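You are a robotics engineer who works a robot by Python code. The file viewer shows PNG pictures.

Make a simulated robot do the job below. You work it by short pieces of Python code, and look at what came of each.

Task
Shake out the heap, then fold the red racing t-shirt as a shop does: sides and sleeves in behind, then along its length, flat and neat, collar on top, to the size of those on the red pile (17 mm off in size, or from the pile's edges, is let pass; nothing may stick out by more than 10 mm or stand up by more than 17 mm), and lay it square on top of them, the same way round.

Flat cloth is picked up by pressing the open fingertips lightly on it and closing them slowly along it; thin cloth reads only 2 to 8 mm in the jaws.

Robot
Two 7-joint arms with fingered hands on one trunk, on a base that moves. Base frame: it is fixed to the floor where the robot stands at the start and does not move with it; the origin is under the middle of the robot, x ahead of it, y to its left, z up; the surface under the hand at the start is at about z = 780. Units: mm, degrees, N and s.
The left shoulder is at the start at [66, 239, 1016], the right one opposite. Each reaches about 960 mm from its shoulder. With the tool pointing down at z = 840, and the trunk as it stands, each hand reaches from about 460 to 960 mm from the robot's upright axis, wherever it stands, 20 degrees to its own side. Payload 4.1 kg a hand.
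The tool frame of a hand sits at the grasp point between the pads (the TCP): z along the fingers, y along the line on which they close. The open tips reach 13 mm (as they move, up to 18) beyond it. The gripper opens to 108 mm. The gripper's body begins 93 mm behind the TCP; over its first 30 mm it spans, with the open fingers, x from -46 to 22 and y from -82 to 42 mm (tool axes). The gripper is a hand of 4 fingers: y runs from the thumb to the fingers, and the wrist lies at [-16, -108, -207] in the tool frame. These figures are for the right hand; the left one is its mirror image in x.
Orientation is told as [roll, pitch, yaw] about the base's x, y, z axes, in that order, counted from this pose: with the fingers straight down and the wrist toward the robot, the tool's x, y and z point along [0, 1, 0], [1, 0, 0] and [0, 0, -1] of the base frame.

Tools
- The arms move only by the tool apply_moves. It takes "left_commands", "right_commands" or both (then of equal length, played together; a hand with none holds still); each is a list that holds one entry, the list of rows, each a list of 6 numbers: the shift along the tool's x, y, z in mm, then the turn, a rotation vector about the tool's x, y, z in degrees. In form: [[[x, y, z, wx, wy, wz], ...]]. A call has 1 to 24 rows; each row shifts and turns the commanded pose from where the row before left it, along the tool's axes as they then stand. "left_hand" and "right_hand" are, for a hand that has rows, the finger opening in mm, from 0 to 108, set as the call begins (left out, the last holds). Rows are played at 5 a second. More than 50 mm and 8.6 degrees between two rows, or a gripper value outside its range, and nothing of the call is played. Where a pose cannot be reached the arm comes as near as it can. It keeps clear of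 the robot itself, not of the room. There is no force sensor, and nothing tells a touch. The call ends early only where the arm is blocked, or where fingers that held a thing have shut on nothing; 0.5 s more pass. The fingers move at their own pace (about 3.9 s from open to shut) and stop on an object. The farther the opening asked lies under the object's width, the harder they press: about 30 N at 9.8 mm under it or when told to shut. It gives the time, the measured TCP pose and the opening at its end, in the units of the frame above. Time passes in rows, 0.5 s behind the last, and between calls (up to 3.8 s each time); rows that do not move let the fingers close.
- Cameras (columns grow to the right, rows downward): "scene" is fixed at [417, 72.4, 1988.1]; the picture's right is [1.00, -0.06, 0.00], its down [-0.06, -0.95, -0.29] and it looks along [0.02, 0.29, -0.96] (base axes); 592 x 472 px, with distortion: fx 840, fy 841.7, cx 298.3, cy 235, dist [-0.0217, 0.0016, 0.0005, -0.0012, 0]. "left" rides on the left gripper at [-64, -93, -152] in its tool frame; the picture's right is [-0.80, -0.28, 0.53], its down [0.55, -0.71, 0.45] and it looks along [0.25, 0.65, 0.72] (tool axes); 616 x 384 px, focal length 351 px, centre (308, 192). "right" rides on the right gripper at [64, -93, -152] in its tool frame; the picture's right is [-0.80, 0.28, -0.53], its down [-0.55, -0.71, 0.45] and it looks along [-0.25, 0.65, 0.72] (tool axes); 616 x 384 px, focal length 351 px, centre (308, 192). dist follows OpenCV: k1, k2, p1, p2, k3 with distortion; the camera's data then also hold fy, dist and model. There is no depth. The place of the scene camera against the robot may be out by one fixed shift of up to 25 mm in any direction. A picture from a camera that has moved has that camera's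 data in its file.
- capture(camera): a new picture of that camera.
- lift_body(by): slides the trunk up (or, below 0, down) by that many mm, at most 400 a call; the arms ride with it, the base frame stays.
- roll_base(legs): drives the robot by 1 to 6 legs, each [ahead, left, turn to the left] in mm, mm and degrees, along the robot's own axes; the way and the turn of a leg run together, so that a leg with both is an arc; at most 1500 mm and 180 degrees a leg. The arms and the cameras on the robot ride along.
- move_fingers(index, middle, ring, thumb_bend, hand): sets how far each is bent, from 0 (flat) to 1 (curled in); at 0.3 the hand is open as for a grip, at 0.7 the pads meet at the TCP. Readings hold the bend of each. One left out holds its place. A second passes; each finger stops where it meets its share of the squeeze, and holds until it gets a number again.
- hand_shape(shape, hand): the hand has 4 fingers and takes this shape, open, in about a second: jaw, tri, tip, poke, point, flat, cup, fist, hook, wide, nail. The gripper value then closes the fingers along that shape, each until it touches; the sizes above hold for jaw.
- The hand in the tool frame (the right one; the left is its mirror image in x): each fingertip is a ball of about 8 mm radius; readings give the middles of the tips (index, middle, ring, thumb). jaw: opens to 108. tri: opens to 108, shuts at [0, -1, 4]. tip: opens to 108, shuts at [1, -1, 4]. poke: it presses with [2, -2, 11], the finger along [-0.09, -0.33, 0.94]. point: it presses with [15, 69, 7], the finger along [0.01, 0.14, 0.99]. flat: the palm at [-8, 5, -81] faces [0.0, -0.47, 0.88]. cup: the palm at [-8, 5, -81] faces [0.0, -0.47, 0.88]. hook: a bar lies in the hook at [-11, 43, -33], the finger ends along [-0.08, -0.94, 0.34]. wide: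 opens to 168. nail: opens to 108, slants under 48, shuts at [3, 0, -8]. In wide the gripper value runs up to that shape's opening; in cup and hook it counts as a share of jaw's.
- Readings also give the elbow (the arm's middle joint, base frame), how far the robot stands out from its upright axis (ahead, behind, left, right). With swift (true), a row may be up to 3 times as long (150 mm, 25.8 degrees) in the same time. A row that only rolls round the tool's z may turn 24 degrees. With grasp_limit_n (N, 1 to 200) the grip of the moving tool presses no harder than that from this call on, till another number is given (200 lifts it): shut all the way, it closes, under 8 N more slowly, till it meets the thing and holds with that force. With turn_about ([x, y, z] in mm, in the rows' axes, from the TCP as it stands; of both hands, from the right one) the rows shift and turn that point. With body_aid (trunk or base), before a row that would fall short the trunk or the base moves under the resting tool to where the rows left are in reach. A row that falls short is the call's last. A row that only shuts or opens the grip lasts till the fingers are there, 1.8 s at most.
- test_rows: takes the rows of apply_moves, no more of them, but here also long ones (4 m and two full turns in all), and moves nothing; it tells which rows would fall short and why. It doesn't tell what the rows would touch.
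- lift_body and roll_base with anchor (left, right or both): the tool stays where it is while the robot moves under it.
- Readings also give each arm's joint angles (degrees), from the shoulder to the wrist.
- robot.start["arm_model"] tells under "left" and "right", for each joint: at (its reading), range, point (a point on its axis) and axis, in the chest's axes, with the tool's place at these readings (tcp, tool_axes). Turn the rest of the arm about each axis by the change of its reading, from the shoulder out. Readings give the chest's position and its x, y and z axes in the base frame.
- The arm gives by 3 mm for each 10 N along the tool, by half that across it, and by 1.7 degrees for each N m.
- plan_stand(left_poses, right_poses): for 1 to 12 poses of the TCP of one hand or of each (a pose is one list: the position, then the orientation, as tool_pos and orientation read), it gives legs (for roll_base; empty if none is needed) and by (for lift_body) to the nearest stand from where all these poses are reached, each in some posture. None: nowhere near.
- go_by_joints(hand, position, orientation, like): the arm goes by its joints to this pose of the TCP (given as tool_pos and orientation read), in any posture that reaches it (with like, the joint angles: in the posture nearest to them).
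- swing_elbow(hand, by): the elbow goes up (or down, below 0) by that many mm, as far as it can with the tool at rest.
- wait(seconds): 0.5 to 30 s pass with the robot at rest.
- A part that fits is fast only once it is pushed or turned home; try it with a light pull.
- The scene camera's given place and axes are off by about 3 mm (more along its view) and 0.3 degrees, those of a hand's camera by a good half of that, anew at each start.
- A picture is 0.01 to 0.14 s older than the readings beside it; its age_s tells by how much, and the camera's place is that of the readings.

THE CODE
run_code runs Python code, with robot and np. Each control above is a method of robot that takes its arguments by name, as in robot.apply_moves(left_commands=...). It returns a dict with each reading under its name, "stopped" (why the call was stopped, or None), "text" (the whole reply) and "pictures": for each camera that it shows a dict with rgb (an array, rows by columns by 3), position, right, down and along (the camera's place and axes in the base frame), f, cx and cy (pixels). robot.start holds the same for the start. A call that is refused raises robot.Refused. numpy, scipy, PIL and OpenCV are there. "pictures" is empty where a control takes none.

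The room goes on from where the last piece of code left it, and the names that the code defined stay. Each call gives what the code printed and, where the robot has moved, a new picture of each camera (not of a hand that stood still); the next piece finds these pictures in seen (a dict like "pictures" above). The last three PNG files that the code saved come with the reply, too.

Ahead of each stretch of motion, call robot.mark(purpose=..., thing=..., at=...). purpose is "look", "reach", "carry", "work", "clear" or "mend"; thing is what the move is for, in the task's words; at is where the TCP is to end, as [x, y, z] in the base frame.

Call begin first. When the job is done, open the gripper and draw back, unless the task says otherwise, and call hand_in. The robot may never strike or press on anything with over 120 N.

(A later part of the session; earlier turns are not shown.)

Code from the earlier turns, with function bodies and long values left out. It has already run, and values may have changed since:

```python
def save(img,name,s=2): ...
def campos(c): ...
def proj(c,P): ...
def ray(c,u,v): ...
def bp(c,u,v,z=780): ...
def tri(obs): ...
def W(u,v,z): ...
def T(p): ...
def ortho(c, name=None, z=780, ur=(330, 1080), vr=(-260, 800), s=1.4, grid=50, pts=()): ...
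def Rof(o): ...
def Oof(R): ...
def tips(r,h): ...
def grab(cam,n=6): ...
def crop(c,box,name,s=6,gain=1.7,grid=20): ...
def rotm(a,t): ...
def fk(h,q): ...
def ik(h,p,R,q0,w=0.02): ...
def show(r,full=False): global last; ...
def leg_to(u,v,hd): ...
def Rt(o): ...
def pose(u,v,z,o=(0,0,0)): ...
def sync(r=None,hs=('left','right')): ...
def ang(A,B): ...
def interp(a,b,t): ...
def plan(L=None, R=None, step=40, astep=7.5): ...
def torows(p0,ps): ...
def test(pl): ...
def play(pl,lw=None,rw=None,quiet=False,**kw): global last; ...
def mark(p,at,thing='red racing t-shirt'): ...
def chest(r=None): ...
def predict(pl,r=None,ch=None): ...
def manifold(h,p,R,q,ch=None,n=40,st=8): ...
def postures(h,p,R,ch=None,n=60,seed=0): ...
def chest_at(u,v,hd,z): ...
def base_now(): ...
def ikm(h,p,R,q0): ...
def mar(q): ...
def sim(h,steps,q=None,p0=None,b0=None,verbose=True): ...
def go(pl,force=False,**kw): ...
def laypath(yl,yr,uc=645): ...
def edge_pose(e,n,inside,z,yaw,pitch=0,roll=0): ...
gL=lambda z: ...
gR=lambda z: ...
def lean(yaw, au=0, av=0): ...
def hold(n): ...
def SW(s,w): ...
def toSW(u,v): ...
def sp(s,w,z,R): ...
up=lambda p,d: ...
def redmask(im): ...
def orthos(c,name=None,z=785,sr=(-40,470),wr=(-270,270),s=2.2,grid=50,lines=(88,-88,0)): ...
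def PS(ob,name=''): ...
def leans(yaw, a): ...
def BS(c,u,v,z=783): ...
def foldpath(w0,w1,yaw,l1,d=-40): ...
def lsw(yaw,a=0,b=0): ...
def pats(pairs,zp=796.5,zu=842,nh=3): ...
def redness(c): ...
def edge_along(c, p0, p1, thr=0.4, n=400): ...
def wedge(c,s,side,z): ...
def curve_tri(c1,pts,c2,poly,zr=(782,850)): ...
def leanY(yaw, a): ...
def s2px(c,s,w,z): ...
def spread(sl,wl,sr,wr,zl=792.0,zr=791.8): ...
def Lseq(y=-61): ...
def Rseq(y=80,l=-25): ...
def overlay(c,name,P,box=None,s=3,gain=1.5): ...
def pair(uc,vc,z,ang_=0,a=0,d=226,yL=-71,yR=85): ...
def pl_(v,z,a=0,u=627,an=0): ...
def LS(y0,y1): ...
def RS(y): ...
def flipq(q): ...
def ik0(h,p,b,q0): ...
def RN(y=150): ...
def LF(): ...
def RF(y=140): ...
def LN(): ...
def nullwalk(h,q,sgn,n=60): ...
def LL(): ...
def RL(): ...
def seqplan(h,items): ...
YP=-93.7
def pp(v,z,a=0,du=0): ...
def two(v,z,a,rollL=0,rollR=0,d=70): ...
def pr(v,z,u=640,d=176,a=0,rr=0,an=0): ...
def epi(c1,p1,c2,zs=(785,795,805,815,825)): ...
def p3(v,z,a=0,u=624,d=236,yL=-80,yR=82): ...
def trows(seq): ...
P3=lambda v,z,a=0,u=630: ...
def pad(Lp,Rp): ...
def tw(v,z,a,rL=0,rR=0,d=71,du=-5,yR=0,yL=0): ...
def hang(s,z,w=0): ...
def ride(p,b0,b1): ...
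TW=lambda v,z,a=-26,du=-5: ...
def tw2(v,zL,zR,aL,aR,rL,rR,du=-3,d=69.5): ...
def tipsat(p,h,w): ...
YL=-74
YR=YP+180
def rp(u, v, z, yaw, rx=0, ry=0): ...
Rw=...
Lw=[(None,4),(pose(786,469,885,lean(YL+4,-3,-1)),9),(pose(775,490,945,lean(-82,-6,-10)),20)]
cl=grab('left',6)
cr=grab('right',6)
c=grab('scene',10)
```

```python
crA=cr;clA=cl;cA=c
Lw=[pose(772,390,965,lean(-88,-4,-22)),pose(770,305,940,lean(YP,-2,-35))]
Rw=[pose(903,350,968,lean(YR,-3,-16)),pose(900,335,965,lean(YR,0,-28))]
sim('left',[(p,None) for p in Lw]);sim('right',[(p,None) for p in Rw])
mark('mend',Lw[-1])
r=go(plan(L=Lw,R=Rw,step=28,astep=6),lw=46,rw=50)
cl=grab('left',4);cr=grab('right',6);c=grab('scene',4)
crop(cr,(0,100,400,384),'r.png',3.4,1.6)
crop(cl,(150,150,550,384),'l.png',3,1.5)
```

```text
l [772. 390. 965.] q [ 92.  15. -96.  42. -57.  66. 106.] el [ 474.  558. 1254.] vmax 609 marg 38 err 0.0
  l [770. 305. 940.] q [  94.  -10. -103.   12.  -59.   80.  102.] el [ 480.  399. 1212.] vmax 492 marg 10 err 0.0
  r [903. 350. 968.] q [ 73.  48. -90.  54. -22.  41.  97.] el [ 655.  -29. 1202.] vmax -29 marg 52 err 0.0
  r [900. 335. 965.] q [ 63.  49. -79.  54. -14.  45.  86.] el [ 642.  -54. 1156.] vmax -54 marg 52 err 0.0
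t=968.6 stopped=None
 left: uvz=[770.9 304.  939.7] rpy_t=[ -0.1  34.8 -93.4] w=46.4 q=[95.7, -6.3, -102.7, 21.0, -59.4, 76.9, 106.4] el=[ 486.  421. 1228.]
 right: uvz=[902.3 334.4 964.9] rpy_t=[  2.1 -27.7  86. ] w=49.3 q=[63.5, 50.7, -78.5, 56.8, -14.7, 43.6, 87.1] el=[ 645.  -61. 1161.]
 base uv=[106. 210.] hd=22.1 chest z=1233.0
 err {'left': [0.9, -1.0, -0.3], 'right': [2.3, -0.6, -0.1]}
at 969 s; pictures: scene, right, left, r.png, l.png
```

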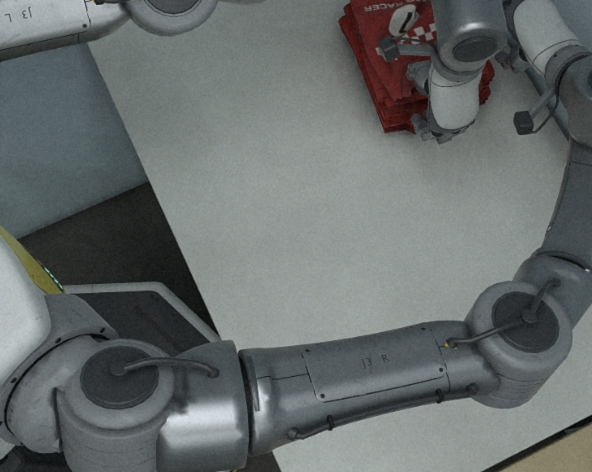

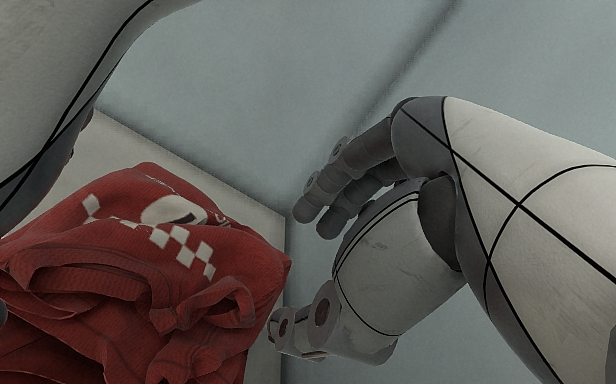

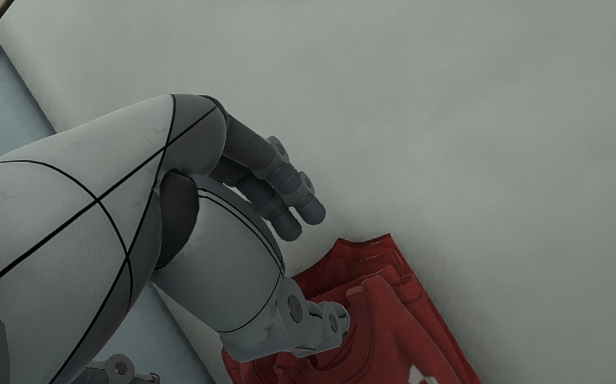

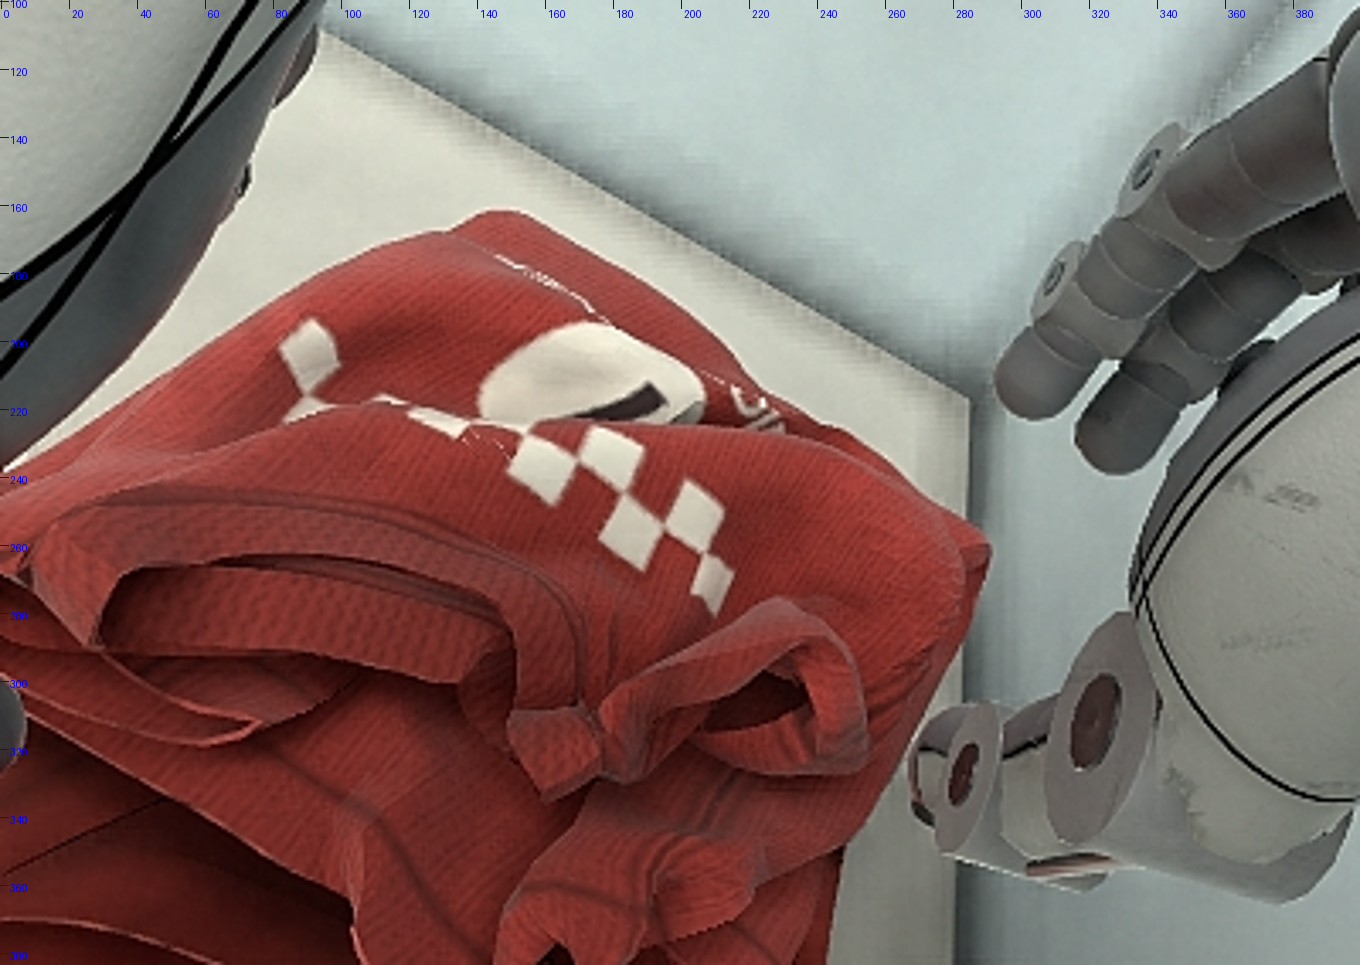

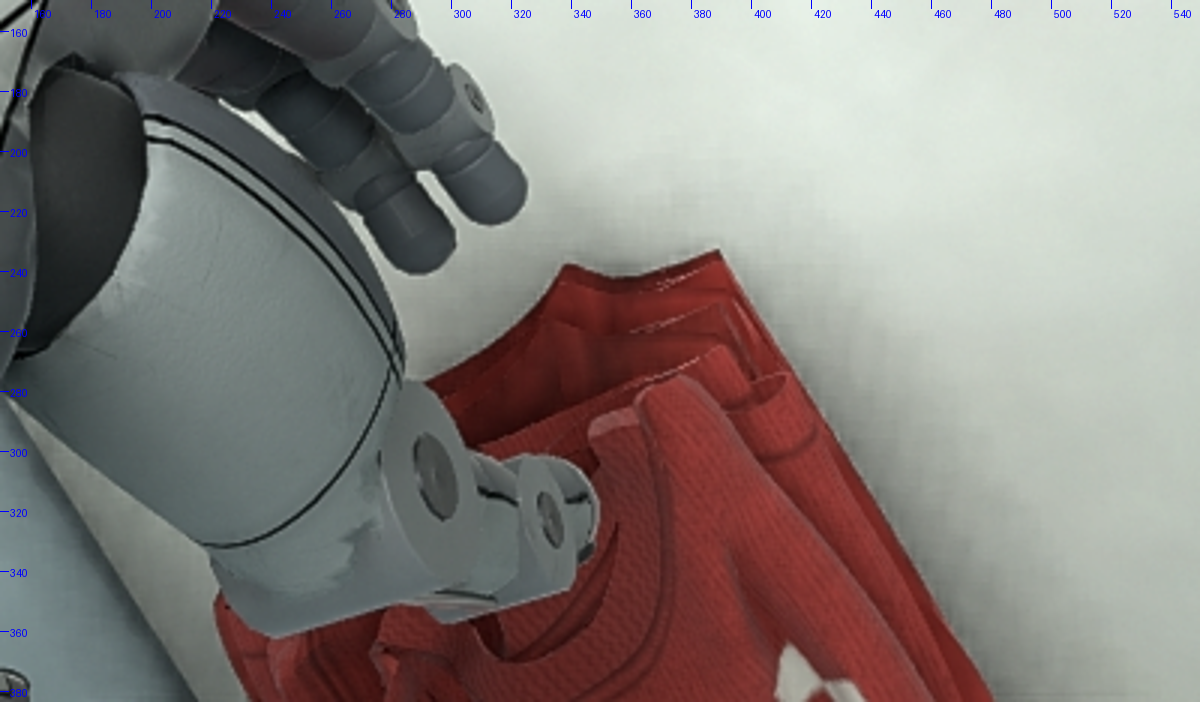

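```python
for nm,pts in dict(loopIn=[(crA,227,276),(cr,235,298)],loopL=[(crA,201,283),(cr,205,315)],loopBot=[(crA,232,301),(cr,238,327)],loopR=[(crA,252,290),(cr,254,315)],loopApex=[(crA,234,241),(cr,228,276)],farTip=[(crA,148,304),(cr,160,335)],nearTip=[(crA,13,256),(cr,29,289)],
  sqA=[(crA,209,201),(cr,201,241)],sqLast=[(crA,214,240),(cr,209,280)],sqB=[(crA,171,194),(cr,169,235)],sq0=[(crA,93,133),(cr,91,193)],farFold=[(crA,310,217),(cr,290,260)],flapTip=[(crA,65,278),(cr,75,312)],curl=[(crA,146,353),(cr,163,377)],
  nearSh=[(clA,320,106),(cl,375,275)],nearTipL=[(clA,297,116),(cl,346,291)],hemN=[(clA,361,123),(cl,411,274)],hemN2=[(clA,347,116),(cl,389,265)],seam=[(clA,310,112),(cl,362,284)]).items():
    PS(pts,nm)
for z in (860,865,870): print(z,[T(bp(cl,x,y,z)).round(0)[:2].tolist() for x,y in ((375,275),(388,282),(397,300),(420,322))])
```

```text
loopIn [472.  308.4] [897.5 376.9 887. ] [[2.1, 0.9], [-2.1, -0.5]]
loopL [470.6 299.1] [888.2 374.9 863.6] [[0.2, 0.1], [-0.1, 0.0]]
loopBot [464.9 322.9] [912.3 370.8 870.2] [[0.1, 0.1], [-0.1, 0.0]]
loopR [476.3 332.9] [921.6 382.7 875.5] [[-0.3, -0.1], [0.4, 0.1]]
loopApex [507.  308.2] [895.  411.8 873.6] [[-0.3, -0.1], [0.4, 0.1]]
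farTip [445.2 273.2] [864.  347.9 860.7] [[1.2, 0.4], [-1.2, -0.3]]
nearTip [440.6 197.7] [789.  338.4 866.8] [[0.9, 0.3], [-0.9, -0.2]]
sqA [521.7 276.6] [862.5 424.4 882.6] [[0.0, 0.0], [0.0, 0.0]]
sqLast [506.3 296.8] [883.7 410.4 862.8] [[-0.0, -0.0], [0.0, 0.0]]
sqB [510.6 251.2] [837.9 411.7 883.4] [[1.0, 0.5], [-0.9, -0.3]]
sq0 [529.9 189.3] [774.8 426.9 874. ] [[0.2, 0.1], [-0.2, -0.1]]
farFold [572.2 374.8] [957.3 481.2 870.6] [[-0.5, -0.2], [0.5, 0.1]]
flapTip [442. 224.] [815.1 341.5 859.7] [[-0.1, -0.0], [0.1, 0.1]]
curl [418.4 282.8] [875.4 321.7 862.6] [[-0.3, -0.1], [0.3, 0.1]]
nearSh [440.4 173.9] [765.3 336.7 873.6] [[1.6, -1.0], [-1.7, 1.6]]
nearTipL [436.4 196.1] [787.6 334.1 878.1] [[1.5, -0.8], [-1.5, 1.6]]
hemN [460.  157.4] [747.5 355.2 844.1] [[-0.1, 0.0], [0.1, -0.0]]
hemN2 [444.8 165.5] [756.6 340.6 845.5] [[-0.2, 0.1], [0.2, -0.2]]
seam [439.7 184.6] [775.9 336.7 874.9] [[1.3, -0.7], [-1.3, 1.3]]
860 [[767.0, 339.0], [762.0, 348.0], [765.0, 362.0], [761.0, 383.0]]
865 [[766.0, 338.0], [761.0, 347.0], [763.0, 360.0], [759.0, 381.0]]
870 [[764.0, 337.0], [760.0, 346.0], [762.0, 359.0], [758.0, 379.0]]
at 969 s; pictures: none, as the robot has not moved
```

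```python
Lw=[pose(770,332,905,lean(YP,-2,-35)),pose(770,356,874,lean(YP,-2,-35))]
Rw=[pose(904,366,913,lean(YR,0,-35)),pose(905,390,879,lean(YR,0,-35))]
sim('left',[(p,None) for p in Lw]);sim('right',[(p,None) for p in Rw])
print(tipsat(Lw[-1],'left',44).tolist(),tipsat(Rw[-1],'right',44).tolist())
mark('reach',Lw[-1])
r=go(plan(L=Lw,R=Rw,step=[16,9],astep=5),lw=44,rw=44)
cl=grab('left',3);cr=grab('right',3)
crop(cr,(60,100,400,384),'r.png',3.6,1.6)
crop(cl,(200,150,500,384),'l.png',4,1.5)
```

```text
l [770. 332. 905.] q [  91.   -8. -104.   14.  -60.   76.  101.] el [ 480.  419. 1196.] vmax 419 marg 12 err 0.0
  l [770. 356. 874.] q [  87.   -7. -105.   13.  -60.   75.   98.] el [ 478.  429. 1177.] vmax 429 marg 11 err 0.0
  r [904. 366. 913.] q [ 58.  39. -74.  42.  -8.  49.  75.] el [ 631.   -8. 1099.] vmax -8 marg 40 err 0.0
  r [905. 390. 879.] q [ 58.  31. -76.  31.  -5.  52.  72.] el [ 623.   39. 1079.] vmax 39 marg 29 err 0.0
[[760.0, 335.0, 854.0], [778.0, 333.0, 853.0], [796.0, 330.0, 857.0], [774.0, 382.0, 889.0]] [[898.0, 417.0, 893.0], [917.0, 416.0, 893.0], [935.0, 413.0, 895.0], [905.0, 367.0, 860.0]]
t=971.6 stopped=None
 left: uvz=[771.3 356.3 874.3] rpy_t=[ -0.1  34.8 -93.4] w=43.9 q=[88.9, -3.6, -104.5, 21.2, -61.6, 72.2, 102.4] el=[ 483.  452. 1191.]
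 right: uvz=[907.3 390.4 879. ] rpy_t=[  2.6 -34.8  85.3] w=44.6 q=[57.5, 34.0, -74.1, 36.4, -7.3, 49.2, 72.5] el=[ 628.   22. 1081.]
 base uv=[107. 210.] hd=22.1 chest z=1233.0
 err {'left': [1.3, 0.3, 0.3], 'right': [2.3, 0.4, 0.0]}
at 972 s; pictures: scene, right, left, r.png, l.png
```

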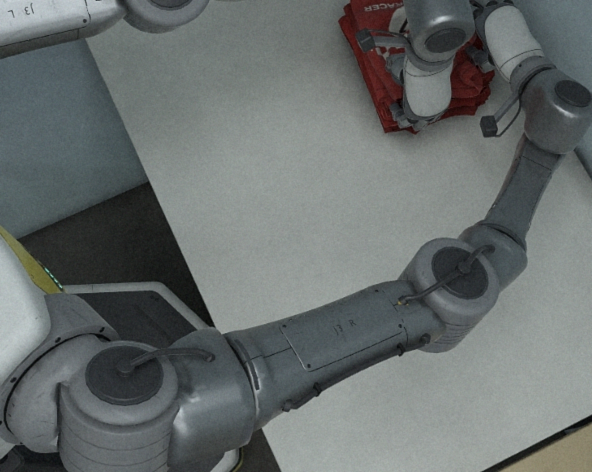

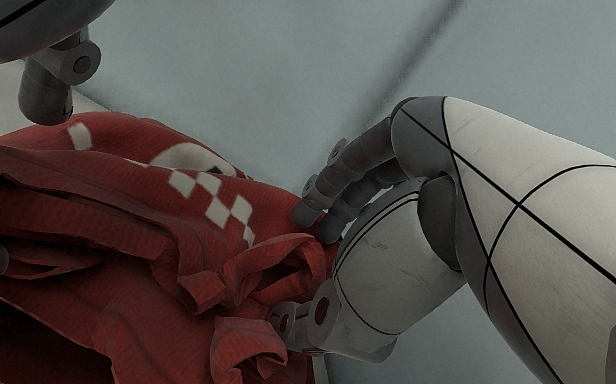

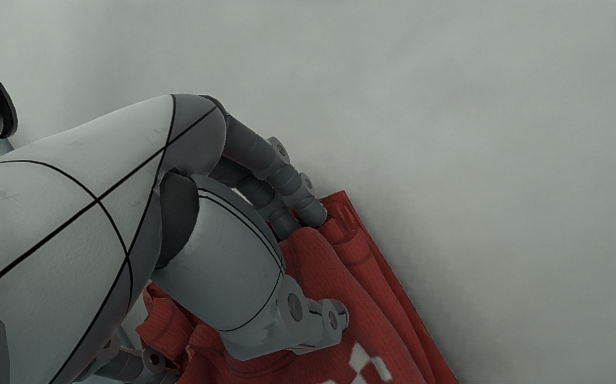

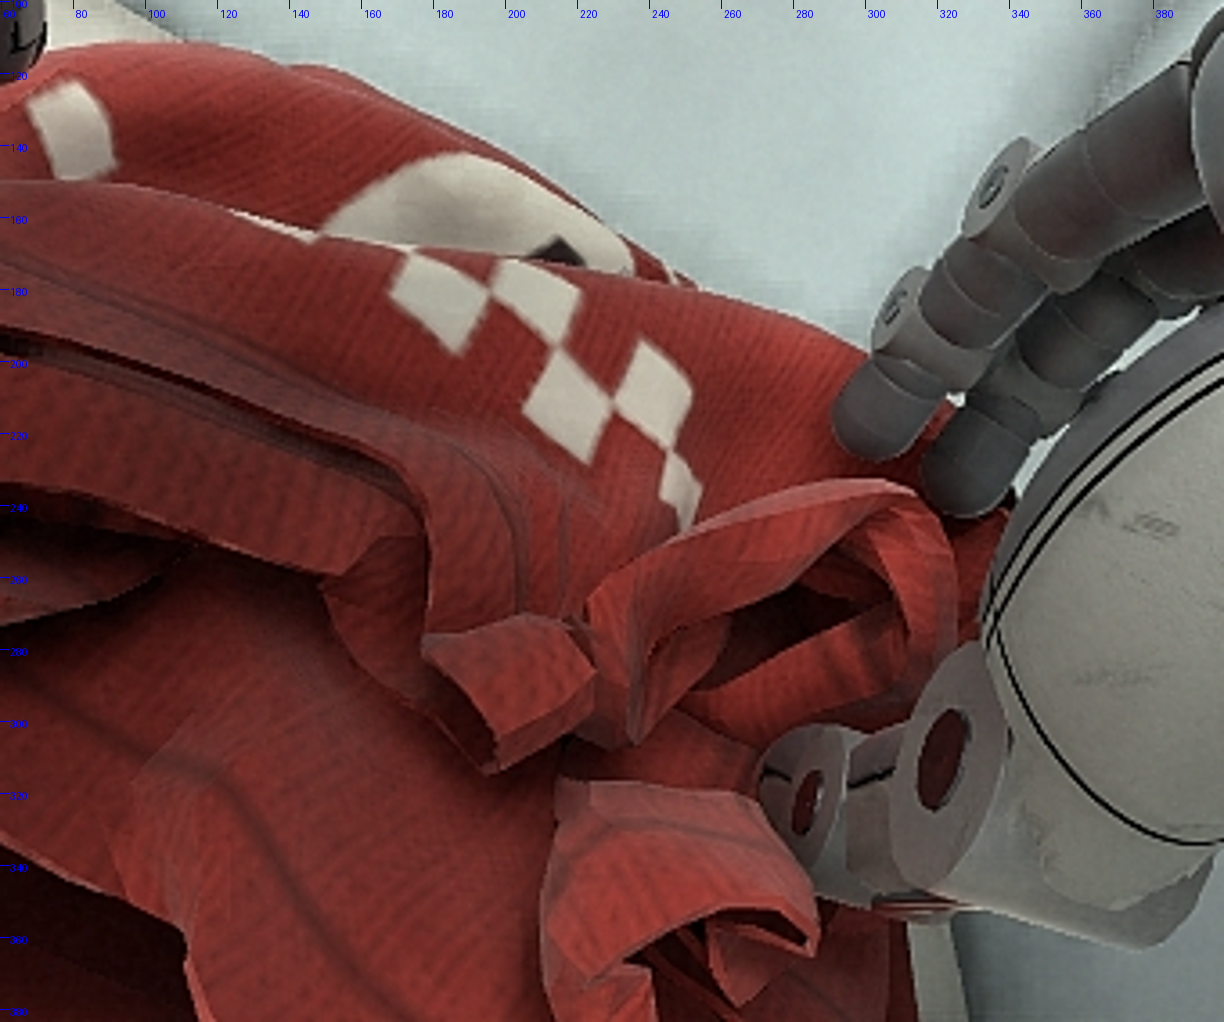

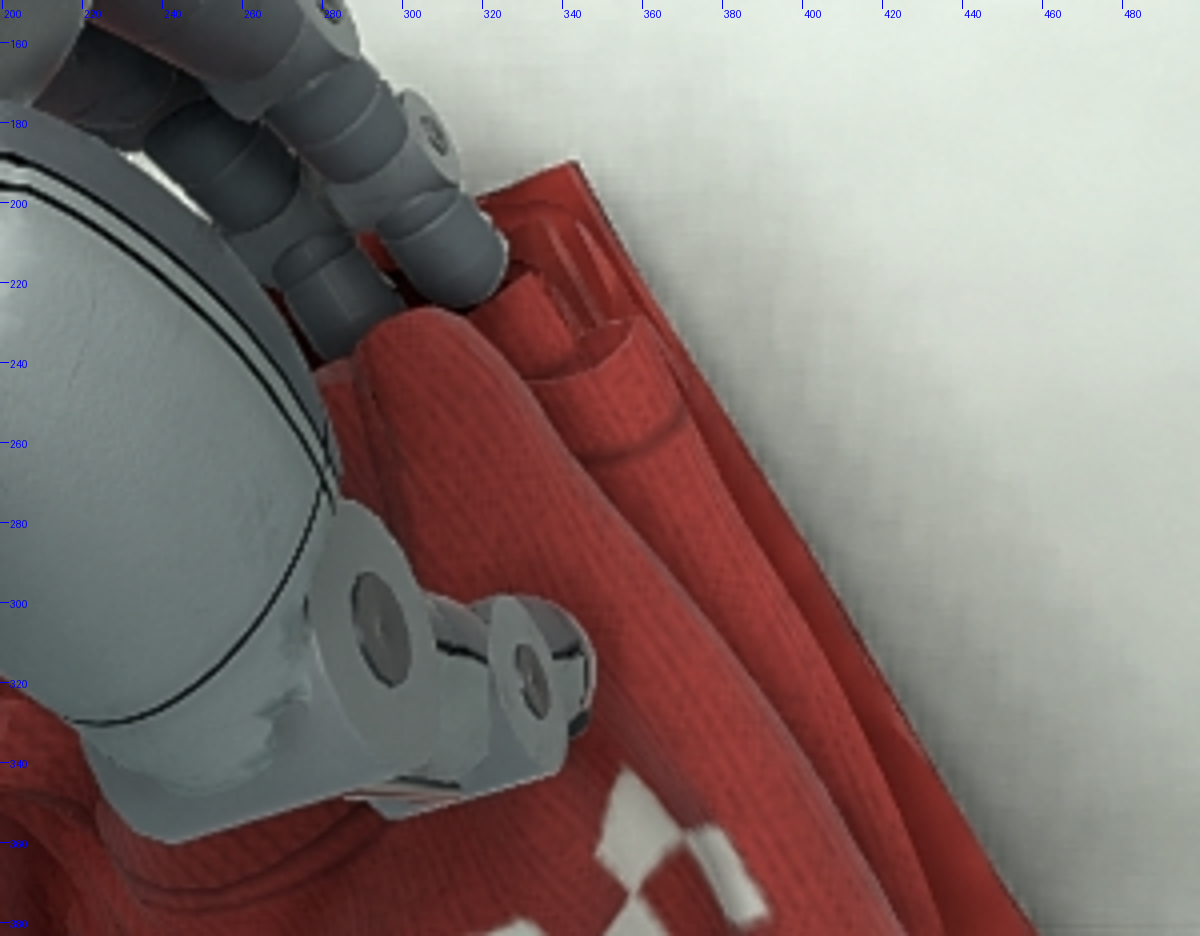

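```python
Lg=pose(770,361,874,lean(YP,-2,-35));Rg=pose(905,392,878,lean(YR,0,-35))
mark('work',Lg)
pl={'left':seqplan('left',[(Lg,2.5),(None,7)]),'right':seqplan('right',[(Rg,1.2),(None,7)])}
r=go(pl,lw=0,rw=0,quiet=True)
r=go(plan(L=[pose(768,366,905,lean(YP,-2,-33))],R=[pose(912,385,915,lean(YR,0,-33))],step=9))
cl=grab('left',3);cr=grab('right',3);c=grab('scene',3)
crop(cr,(0,60,400,384),'r.png',3.2,1.6)
crop(cl,(100,150,500,384),'l.png',3.2,1.5)
```

```text
t=976.4 stopped=None
 left: uvz=[768.2 366.9 905.3] rpy_t=[ -0.2  33.3 -93.9] w=0.0 q=[91.7, 2.2, -102.6, 30.0, -61.4, 72.1, 104.7] el=[ 487.  484. 1221.]
 right: uvz=[914.3 385.1 915. ] rpy_t=[  2.5 -32.9  85.6] w=0.0 q=[60.5, 37.9, -75.6, 41.0, -9.6, 47.8, 77.9] el=[ 638.    7. 1108.]
 base uv=[107. 210.] hd=22.1 chest z=1233.0
 err {'left': [0.2, 0.9, 0.3], 'right': [2.3, 0.1, 0.0]}
at 977 s; pictures: scene, right, left, r.png, l.png
```

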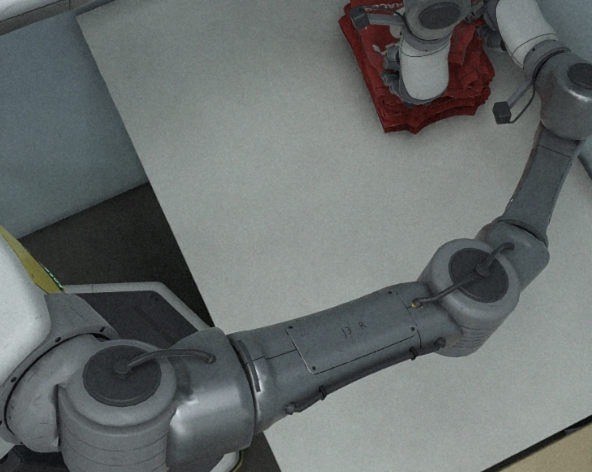

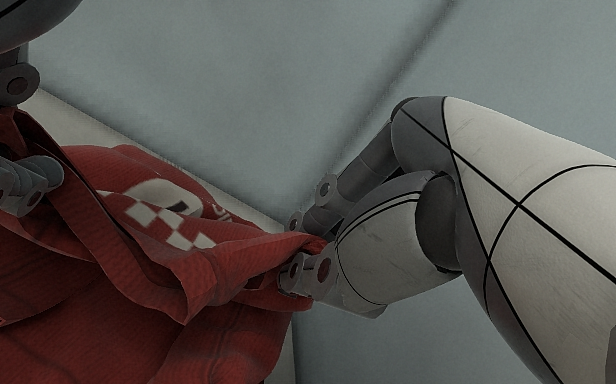

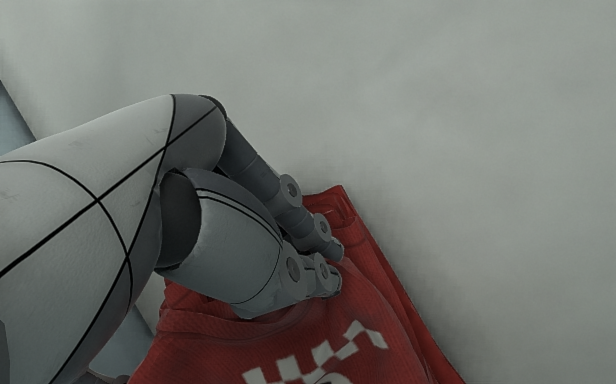

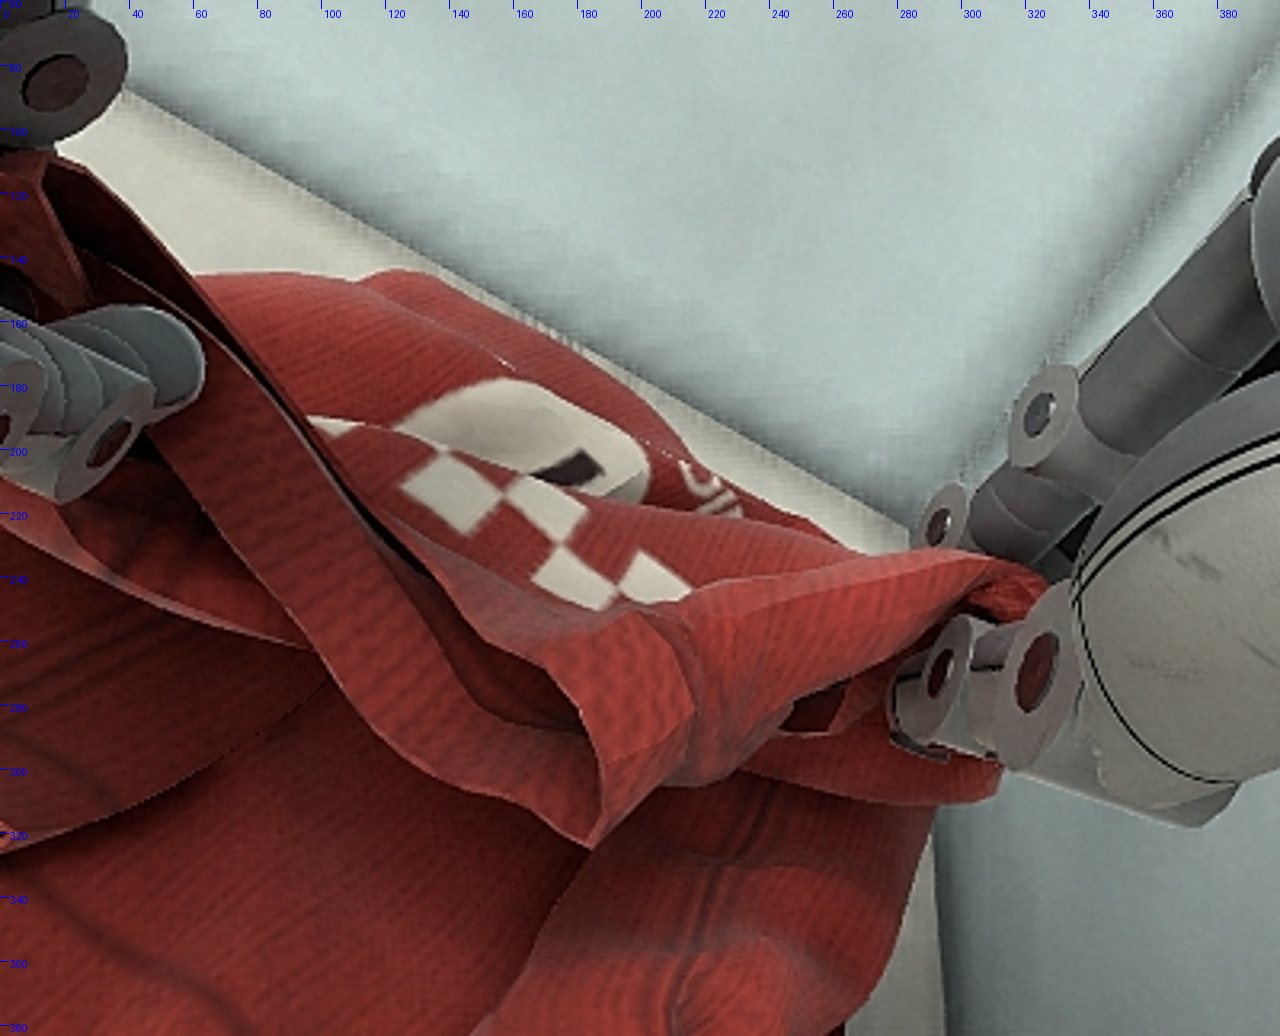

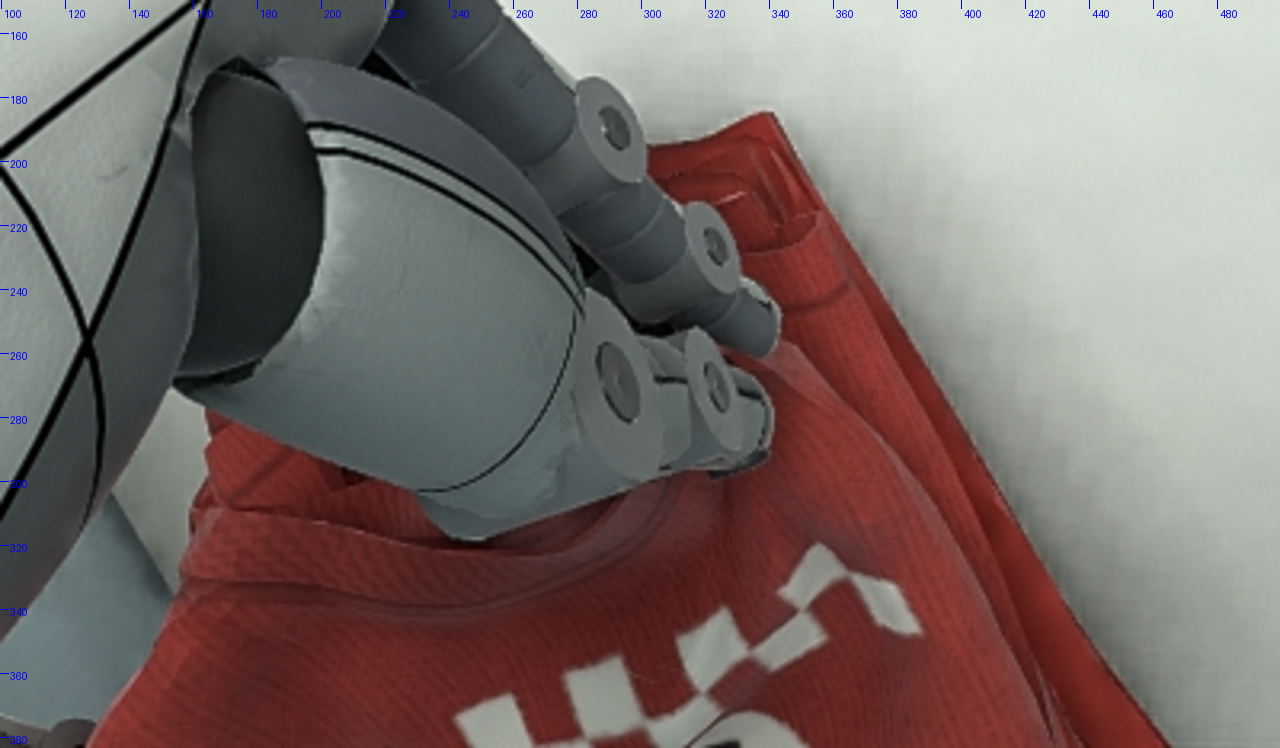

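```python
def K(v,z,a=-28,d=77,du=0,dz=-10,dv=0,rL=-3,rR=-6):
    L=tw(v,z,a,rL,0,d=d,du=du)[0];Rr=tw(v+dv,z+dz,a,0,rR,d=d,du=du)[1];return L,Rr
up1=[K(395,955,-31,75,-3,5,10,-2,-2),K(445,1010,-28,77,0,0,0),K(470,1050,-25,78,2,-5,-8),K(450,1100,-22,78,0,-10,-8),K(415,1150,-20,78,0,-12,-4),K(385,1200,-18,78,0,-12,0)]
for i,h in enumerate(('left','right')): sim(h,[(p[i],None) for p in up1])
```

```text
l [771. 400. 955.] q [  94.    7. -100.   31.  -59.   75.  101.] el [ 483.  511. 1245.] vmax 511 marg 29 err 0.0
  l [ 775.  450. 1010.] q [ 96.  16. -98.  35. -57.  78.  97.] el [ 474.  557. 1278.] vmax 557 marg 32 err 0.0
  l [ 778.  475. 1050.] q [ 97.  19. -96.  34. -55.  82.  94.] el [ 468.  573. 1294.] vmax 573 marg 32 err 0.0
  l [ 774.  455. 1100.] q [100.  19. -93.  34. -53.  85.  95.] el [ 466.  569. 1317.] vmax 569 marg 30 err 0.0
  l [ 772.  420. 1150.] q [104.  18. -92.  31. -50.  88.  97.] el [ 468.  547. 1340.] vmax 547 marg 27 err 0.0
  l [ 770.  390. 1200.] q [108.  14. -90.  26. -47.  93.  98.] el [ 469.  519. 1359.] vmax 519 marg 22 err 0.0
  r [921. 400. 960.] q [ 66.  38. -78.  40. -11.  47.  82.] el [ 645.   20. 1136.] vmax 20 marg 38 err 0.0
  r [ 929.  440. 1010.] q [ 72.  37. -82.  41. -15.  42.  88.] el [ 654.   43. 1174.] vmax 43 marg 39 err 0.0
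  r [ 933.  457. 1045.] q [ 78.  35. -86.  37. -16.  44.  94.] el [ 657.   66. 1204.] vmax 66 marg 35 err 0.0
  r [ 930.  437. 1090.] q [ 83.  40. -89.  43. -19.  45. 100.] el [ 662.   44. 1245.] vmax 44 marg 41 err 0.0
  r [ 928.  406. 1138.] q [ 87.  46. -91.  47. -21.  47. 105.] el [ 661.   17. 1282.] vmax 17 marg 45 err 0.0
  r [ 926.  380. 1188.] q [ 92.  49. -93.  47. -22.  52. 109.] el [ 656.    3. 1317.] vmax 3 marg 45 err 0.0
at 977 s; pictures: none, as the robot has not moved
```

```python
mark('mend',up1[2][0])
r=go(plan(L=[p[0] for p in up1[:3]],R=[p[1] for p in up1[:3]],step=18))
cl=grab('left',3);cr=grab('right',3);c=grab('scene',5)
crop(cr,(0,0,450,384),'r.png',3,1.5)
crop(cl,(50,100,500,384),'l.png',3,1.5)
ortho(c,'os.png',z=850,ur=(720,1000),vr=(260,560),s=3.8,grid=20)
```

```text
t=981.0 stopped=None
 left: uvz=[ 777.5  475.6 1049.6] rpy_t=[  1.4  25.4 -93.2] w=0.0 q=[97.7, 20.7, -95.1, 38.4, -56.2, 80.3, 96.5] el=[ 465.  585. 1301.]
 right: uvz=[ 934.5  457.7 1045. ] rpy_t=[ -4.8 -25.2  87.5] w=0.0 q=[78.0, 37.9, -85.3, 42.2, -17.5, 41.5, 95.1] el=[ 663.   52. 1210.]
 base uv=[107. 210.] hd=22.1 chest z=1233.0
 err {'left': [-0.2, 0.5, -0.4], 'right': [1.3, 0.7, 0.0]}
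at 982 s; pictures: scene, right, left, r.png, l.png, os.png
```

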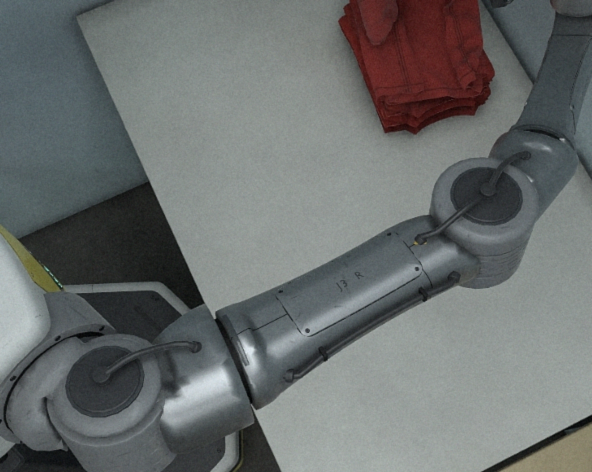

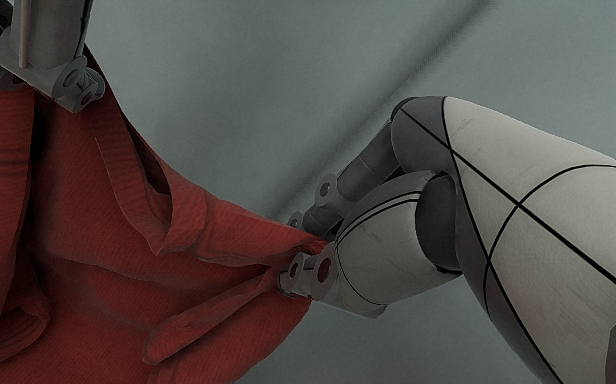

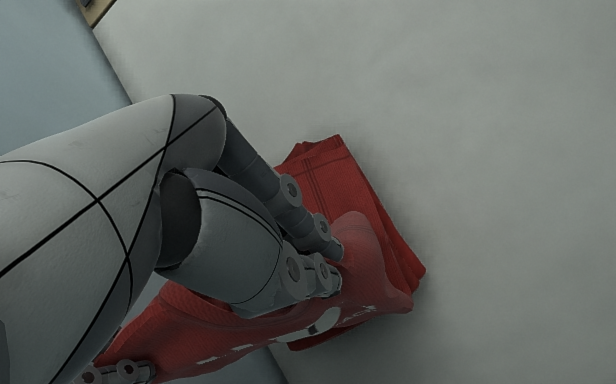

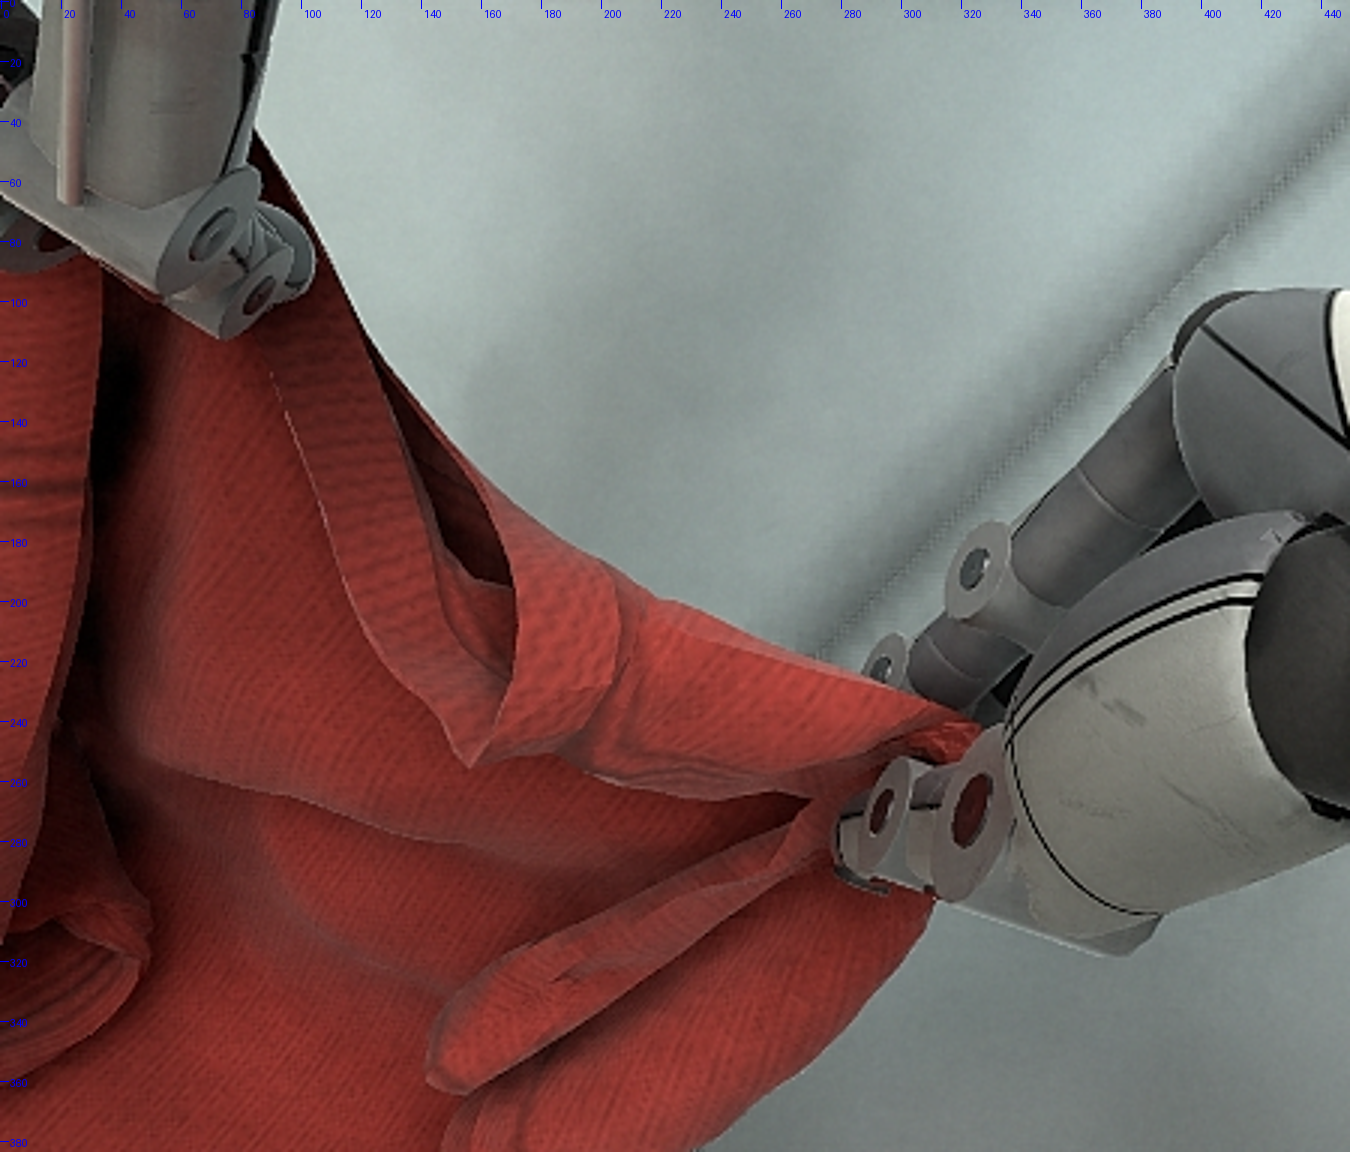

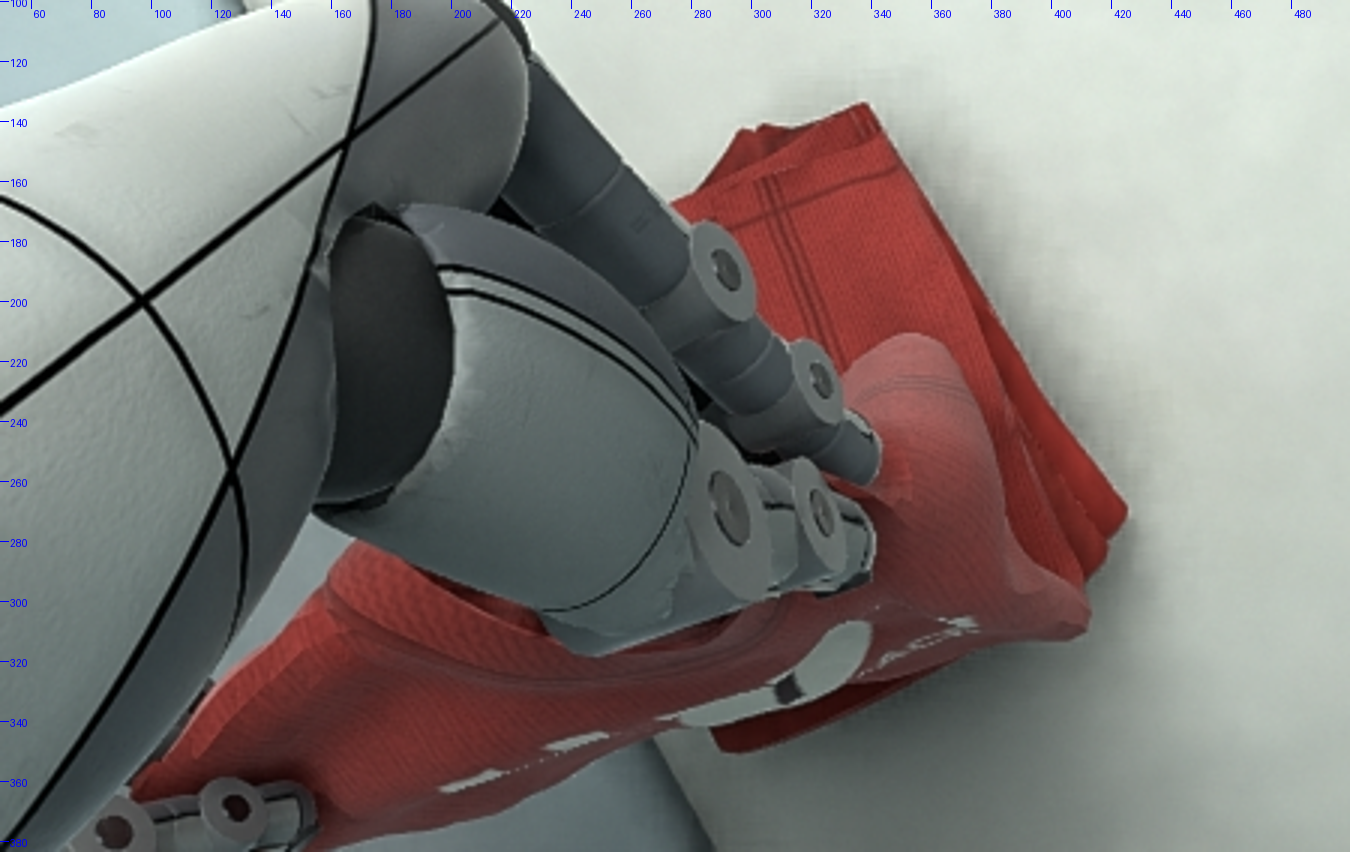

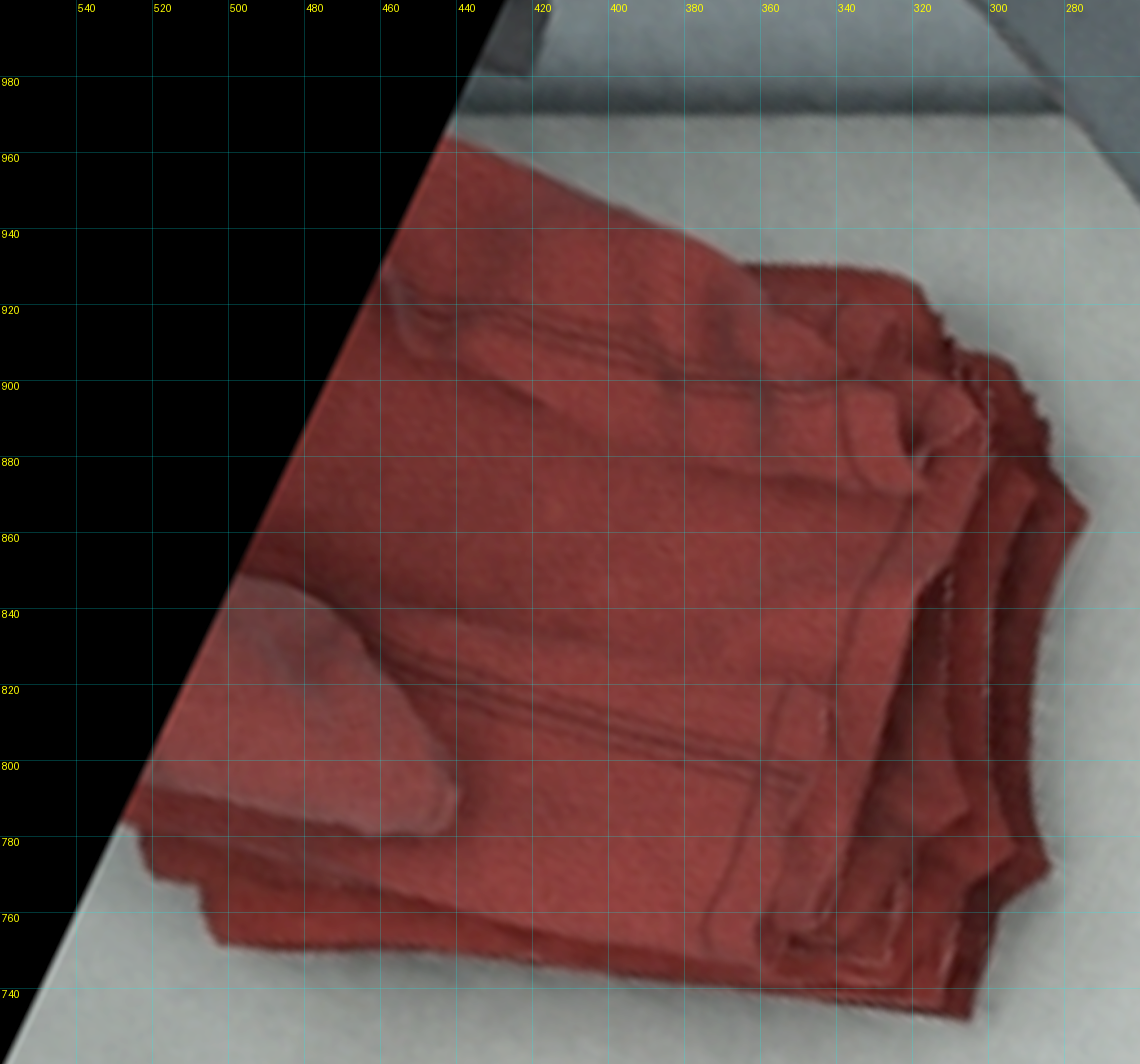

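```python
up2=[K(450,1100,-22,79,0,-8,-8),K(415,1150,-20,80,0,-10,-4),K(380,1198,-18,80,0,-10,0)]
mark('mend',up2[2][0])
r=go(plan(L=[p[0] for p in up2],R=[p[1] for p in up2],step=16))
cl=grab('left',3);cr=grab('right',3);c=grab('scene',5)
crop(c,(300,0,520,160),'s.png',5.5,1.5)
crop(cl,(50,60,500,384),'l.png',3,1.5)
ortho(c,'os.png',z=850,ur=(720,1000),vr=(260,560),s=3.8,grid=20)
```

```text
t=984.7 stopped=None
 left: uvz=[ 768.3  385.  1198.4] rpy_t=[  1.8  18.4 -93.2] w=0.0 q=[108.3, 17.1, -88.8, 32.8, -48.8, 90.1, 101.6] el=[ 466.  536. 1368.]
 right: uvz=[ 929.3  375.4 1187.8] rpy_t=[ -5.1 -18.2  87.3] w=0.0 q=[92.9, 52.1, -94.3, 51.6, -21.5, 50.0, 109.0] el=[ 656.  -10. 1328.]
 base uv=[106. 210.] hd=22.1 chest z=1234.6
 err {'left': [0.4, -0.1, 0.4], 'right': [1.4, 0.6, -0.2]}
at 986 s; pictures: scene, right, left, s.png, l.png, os.png
```

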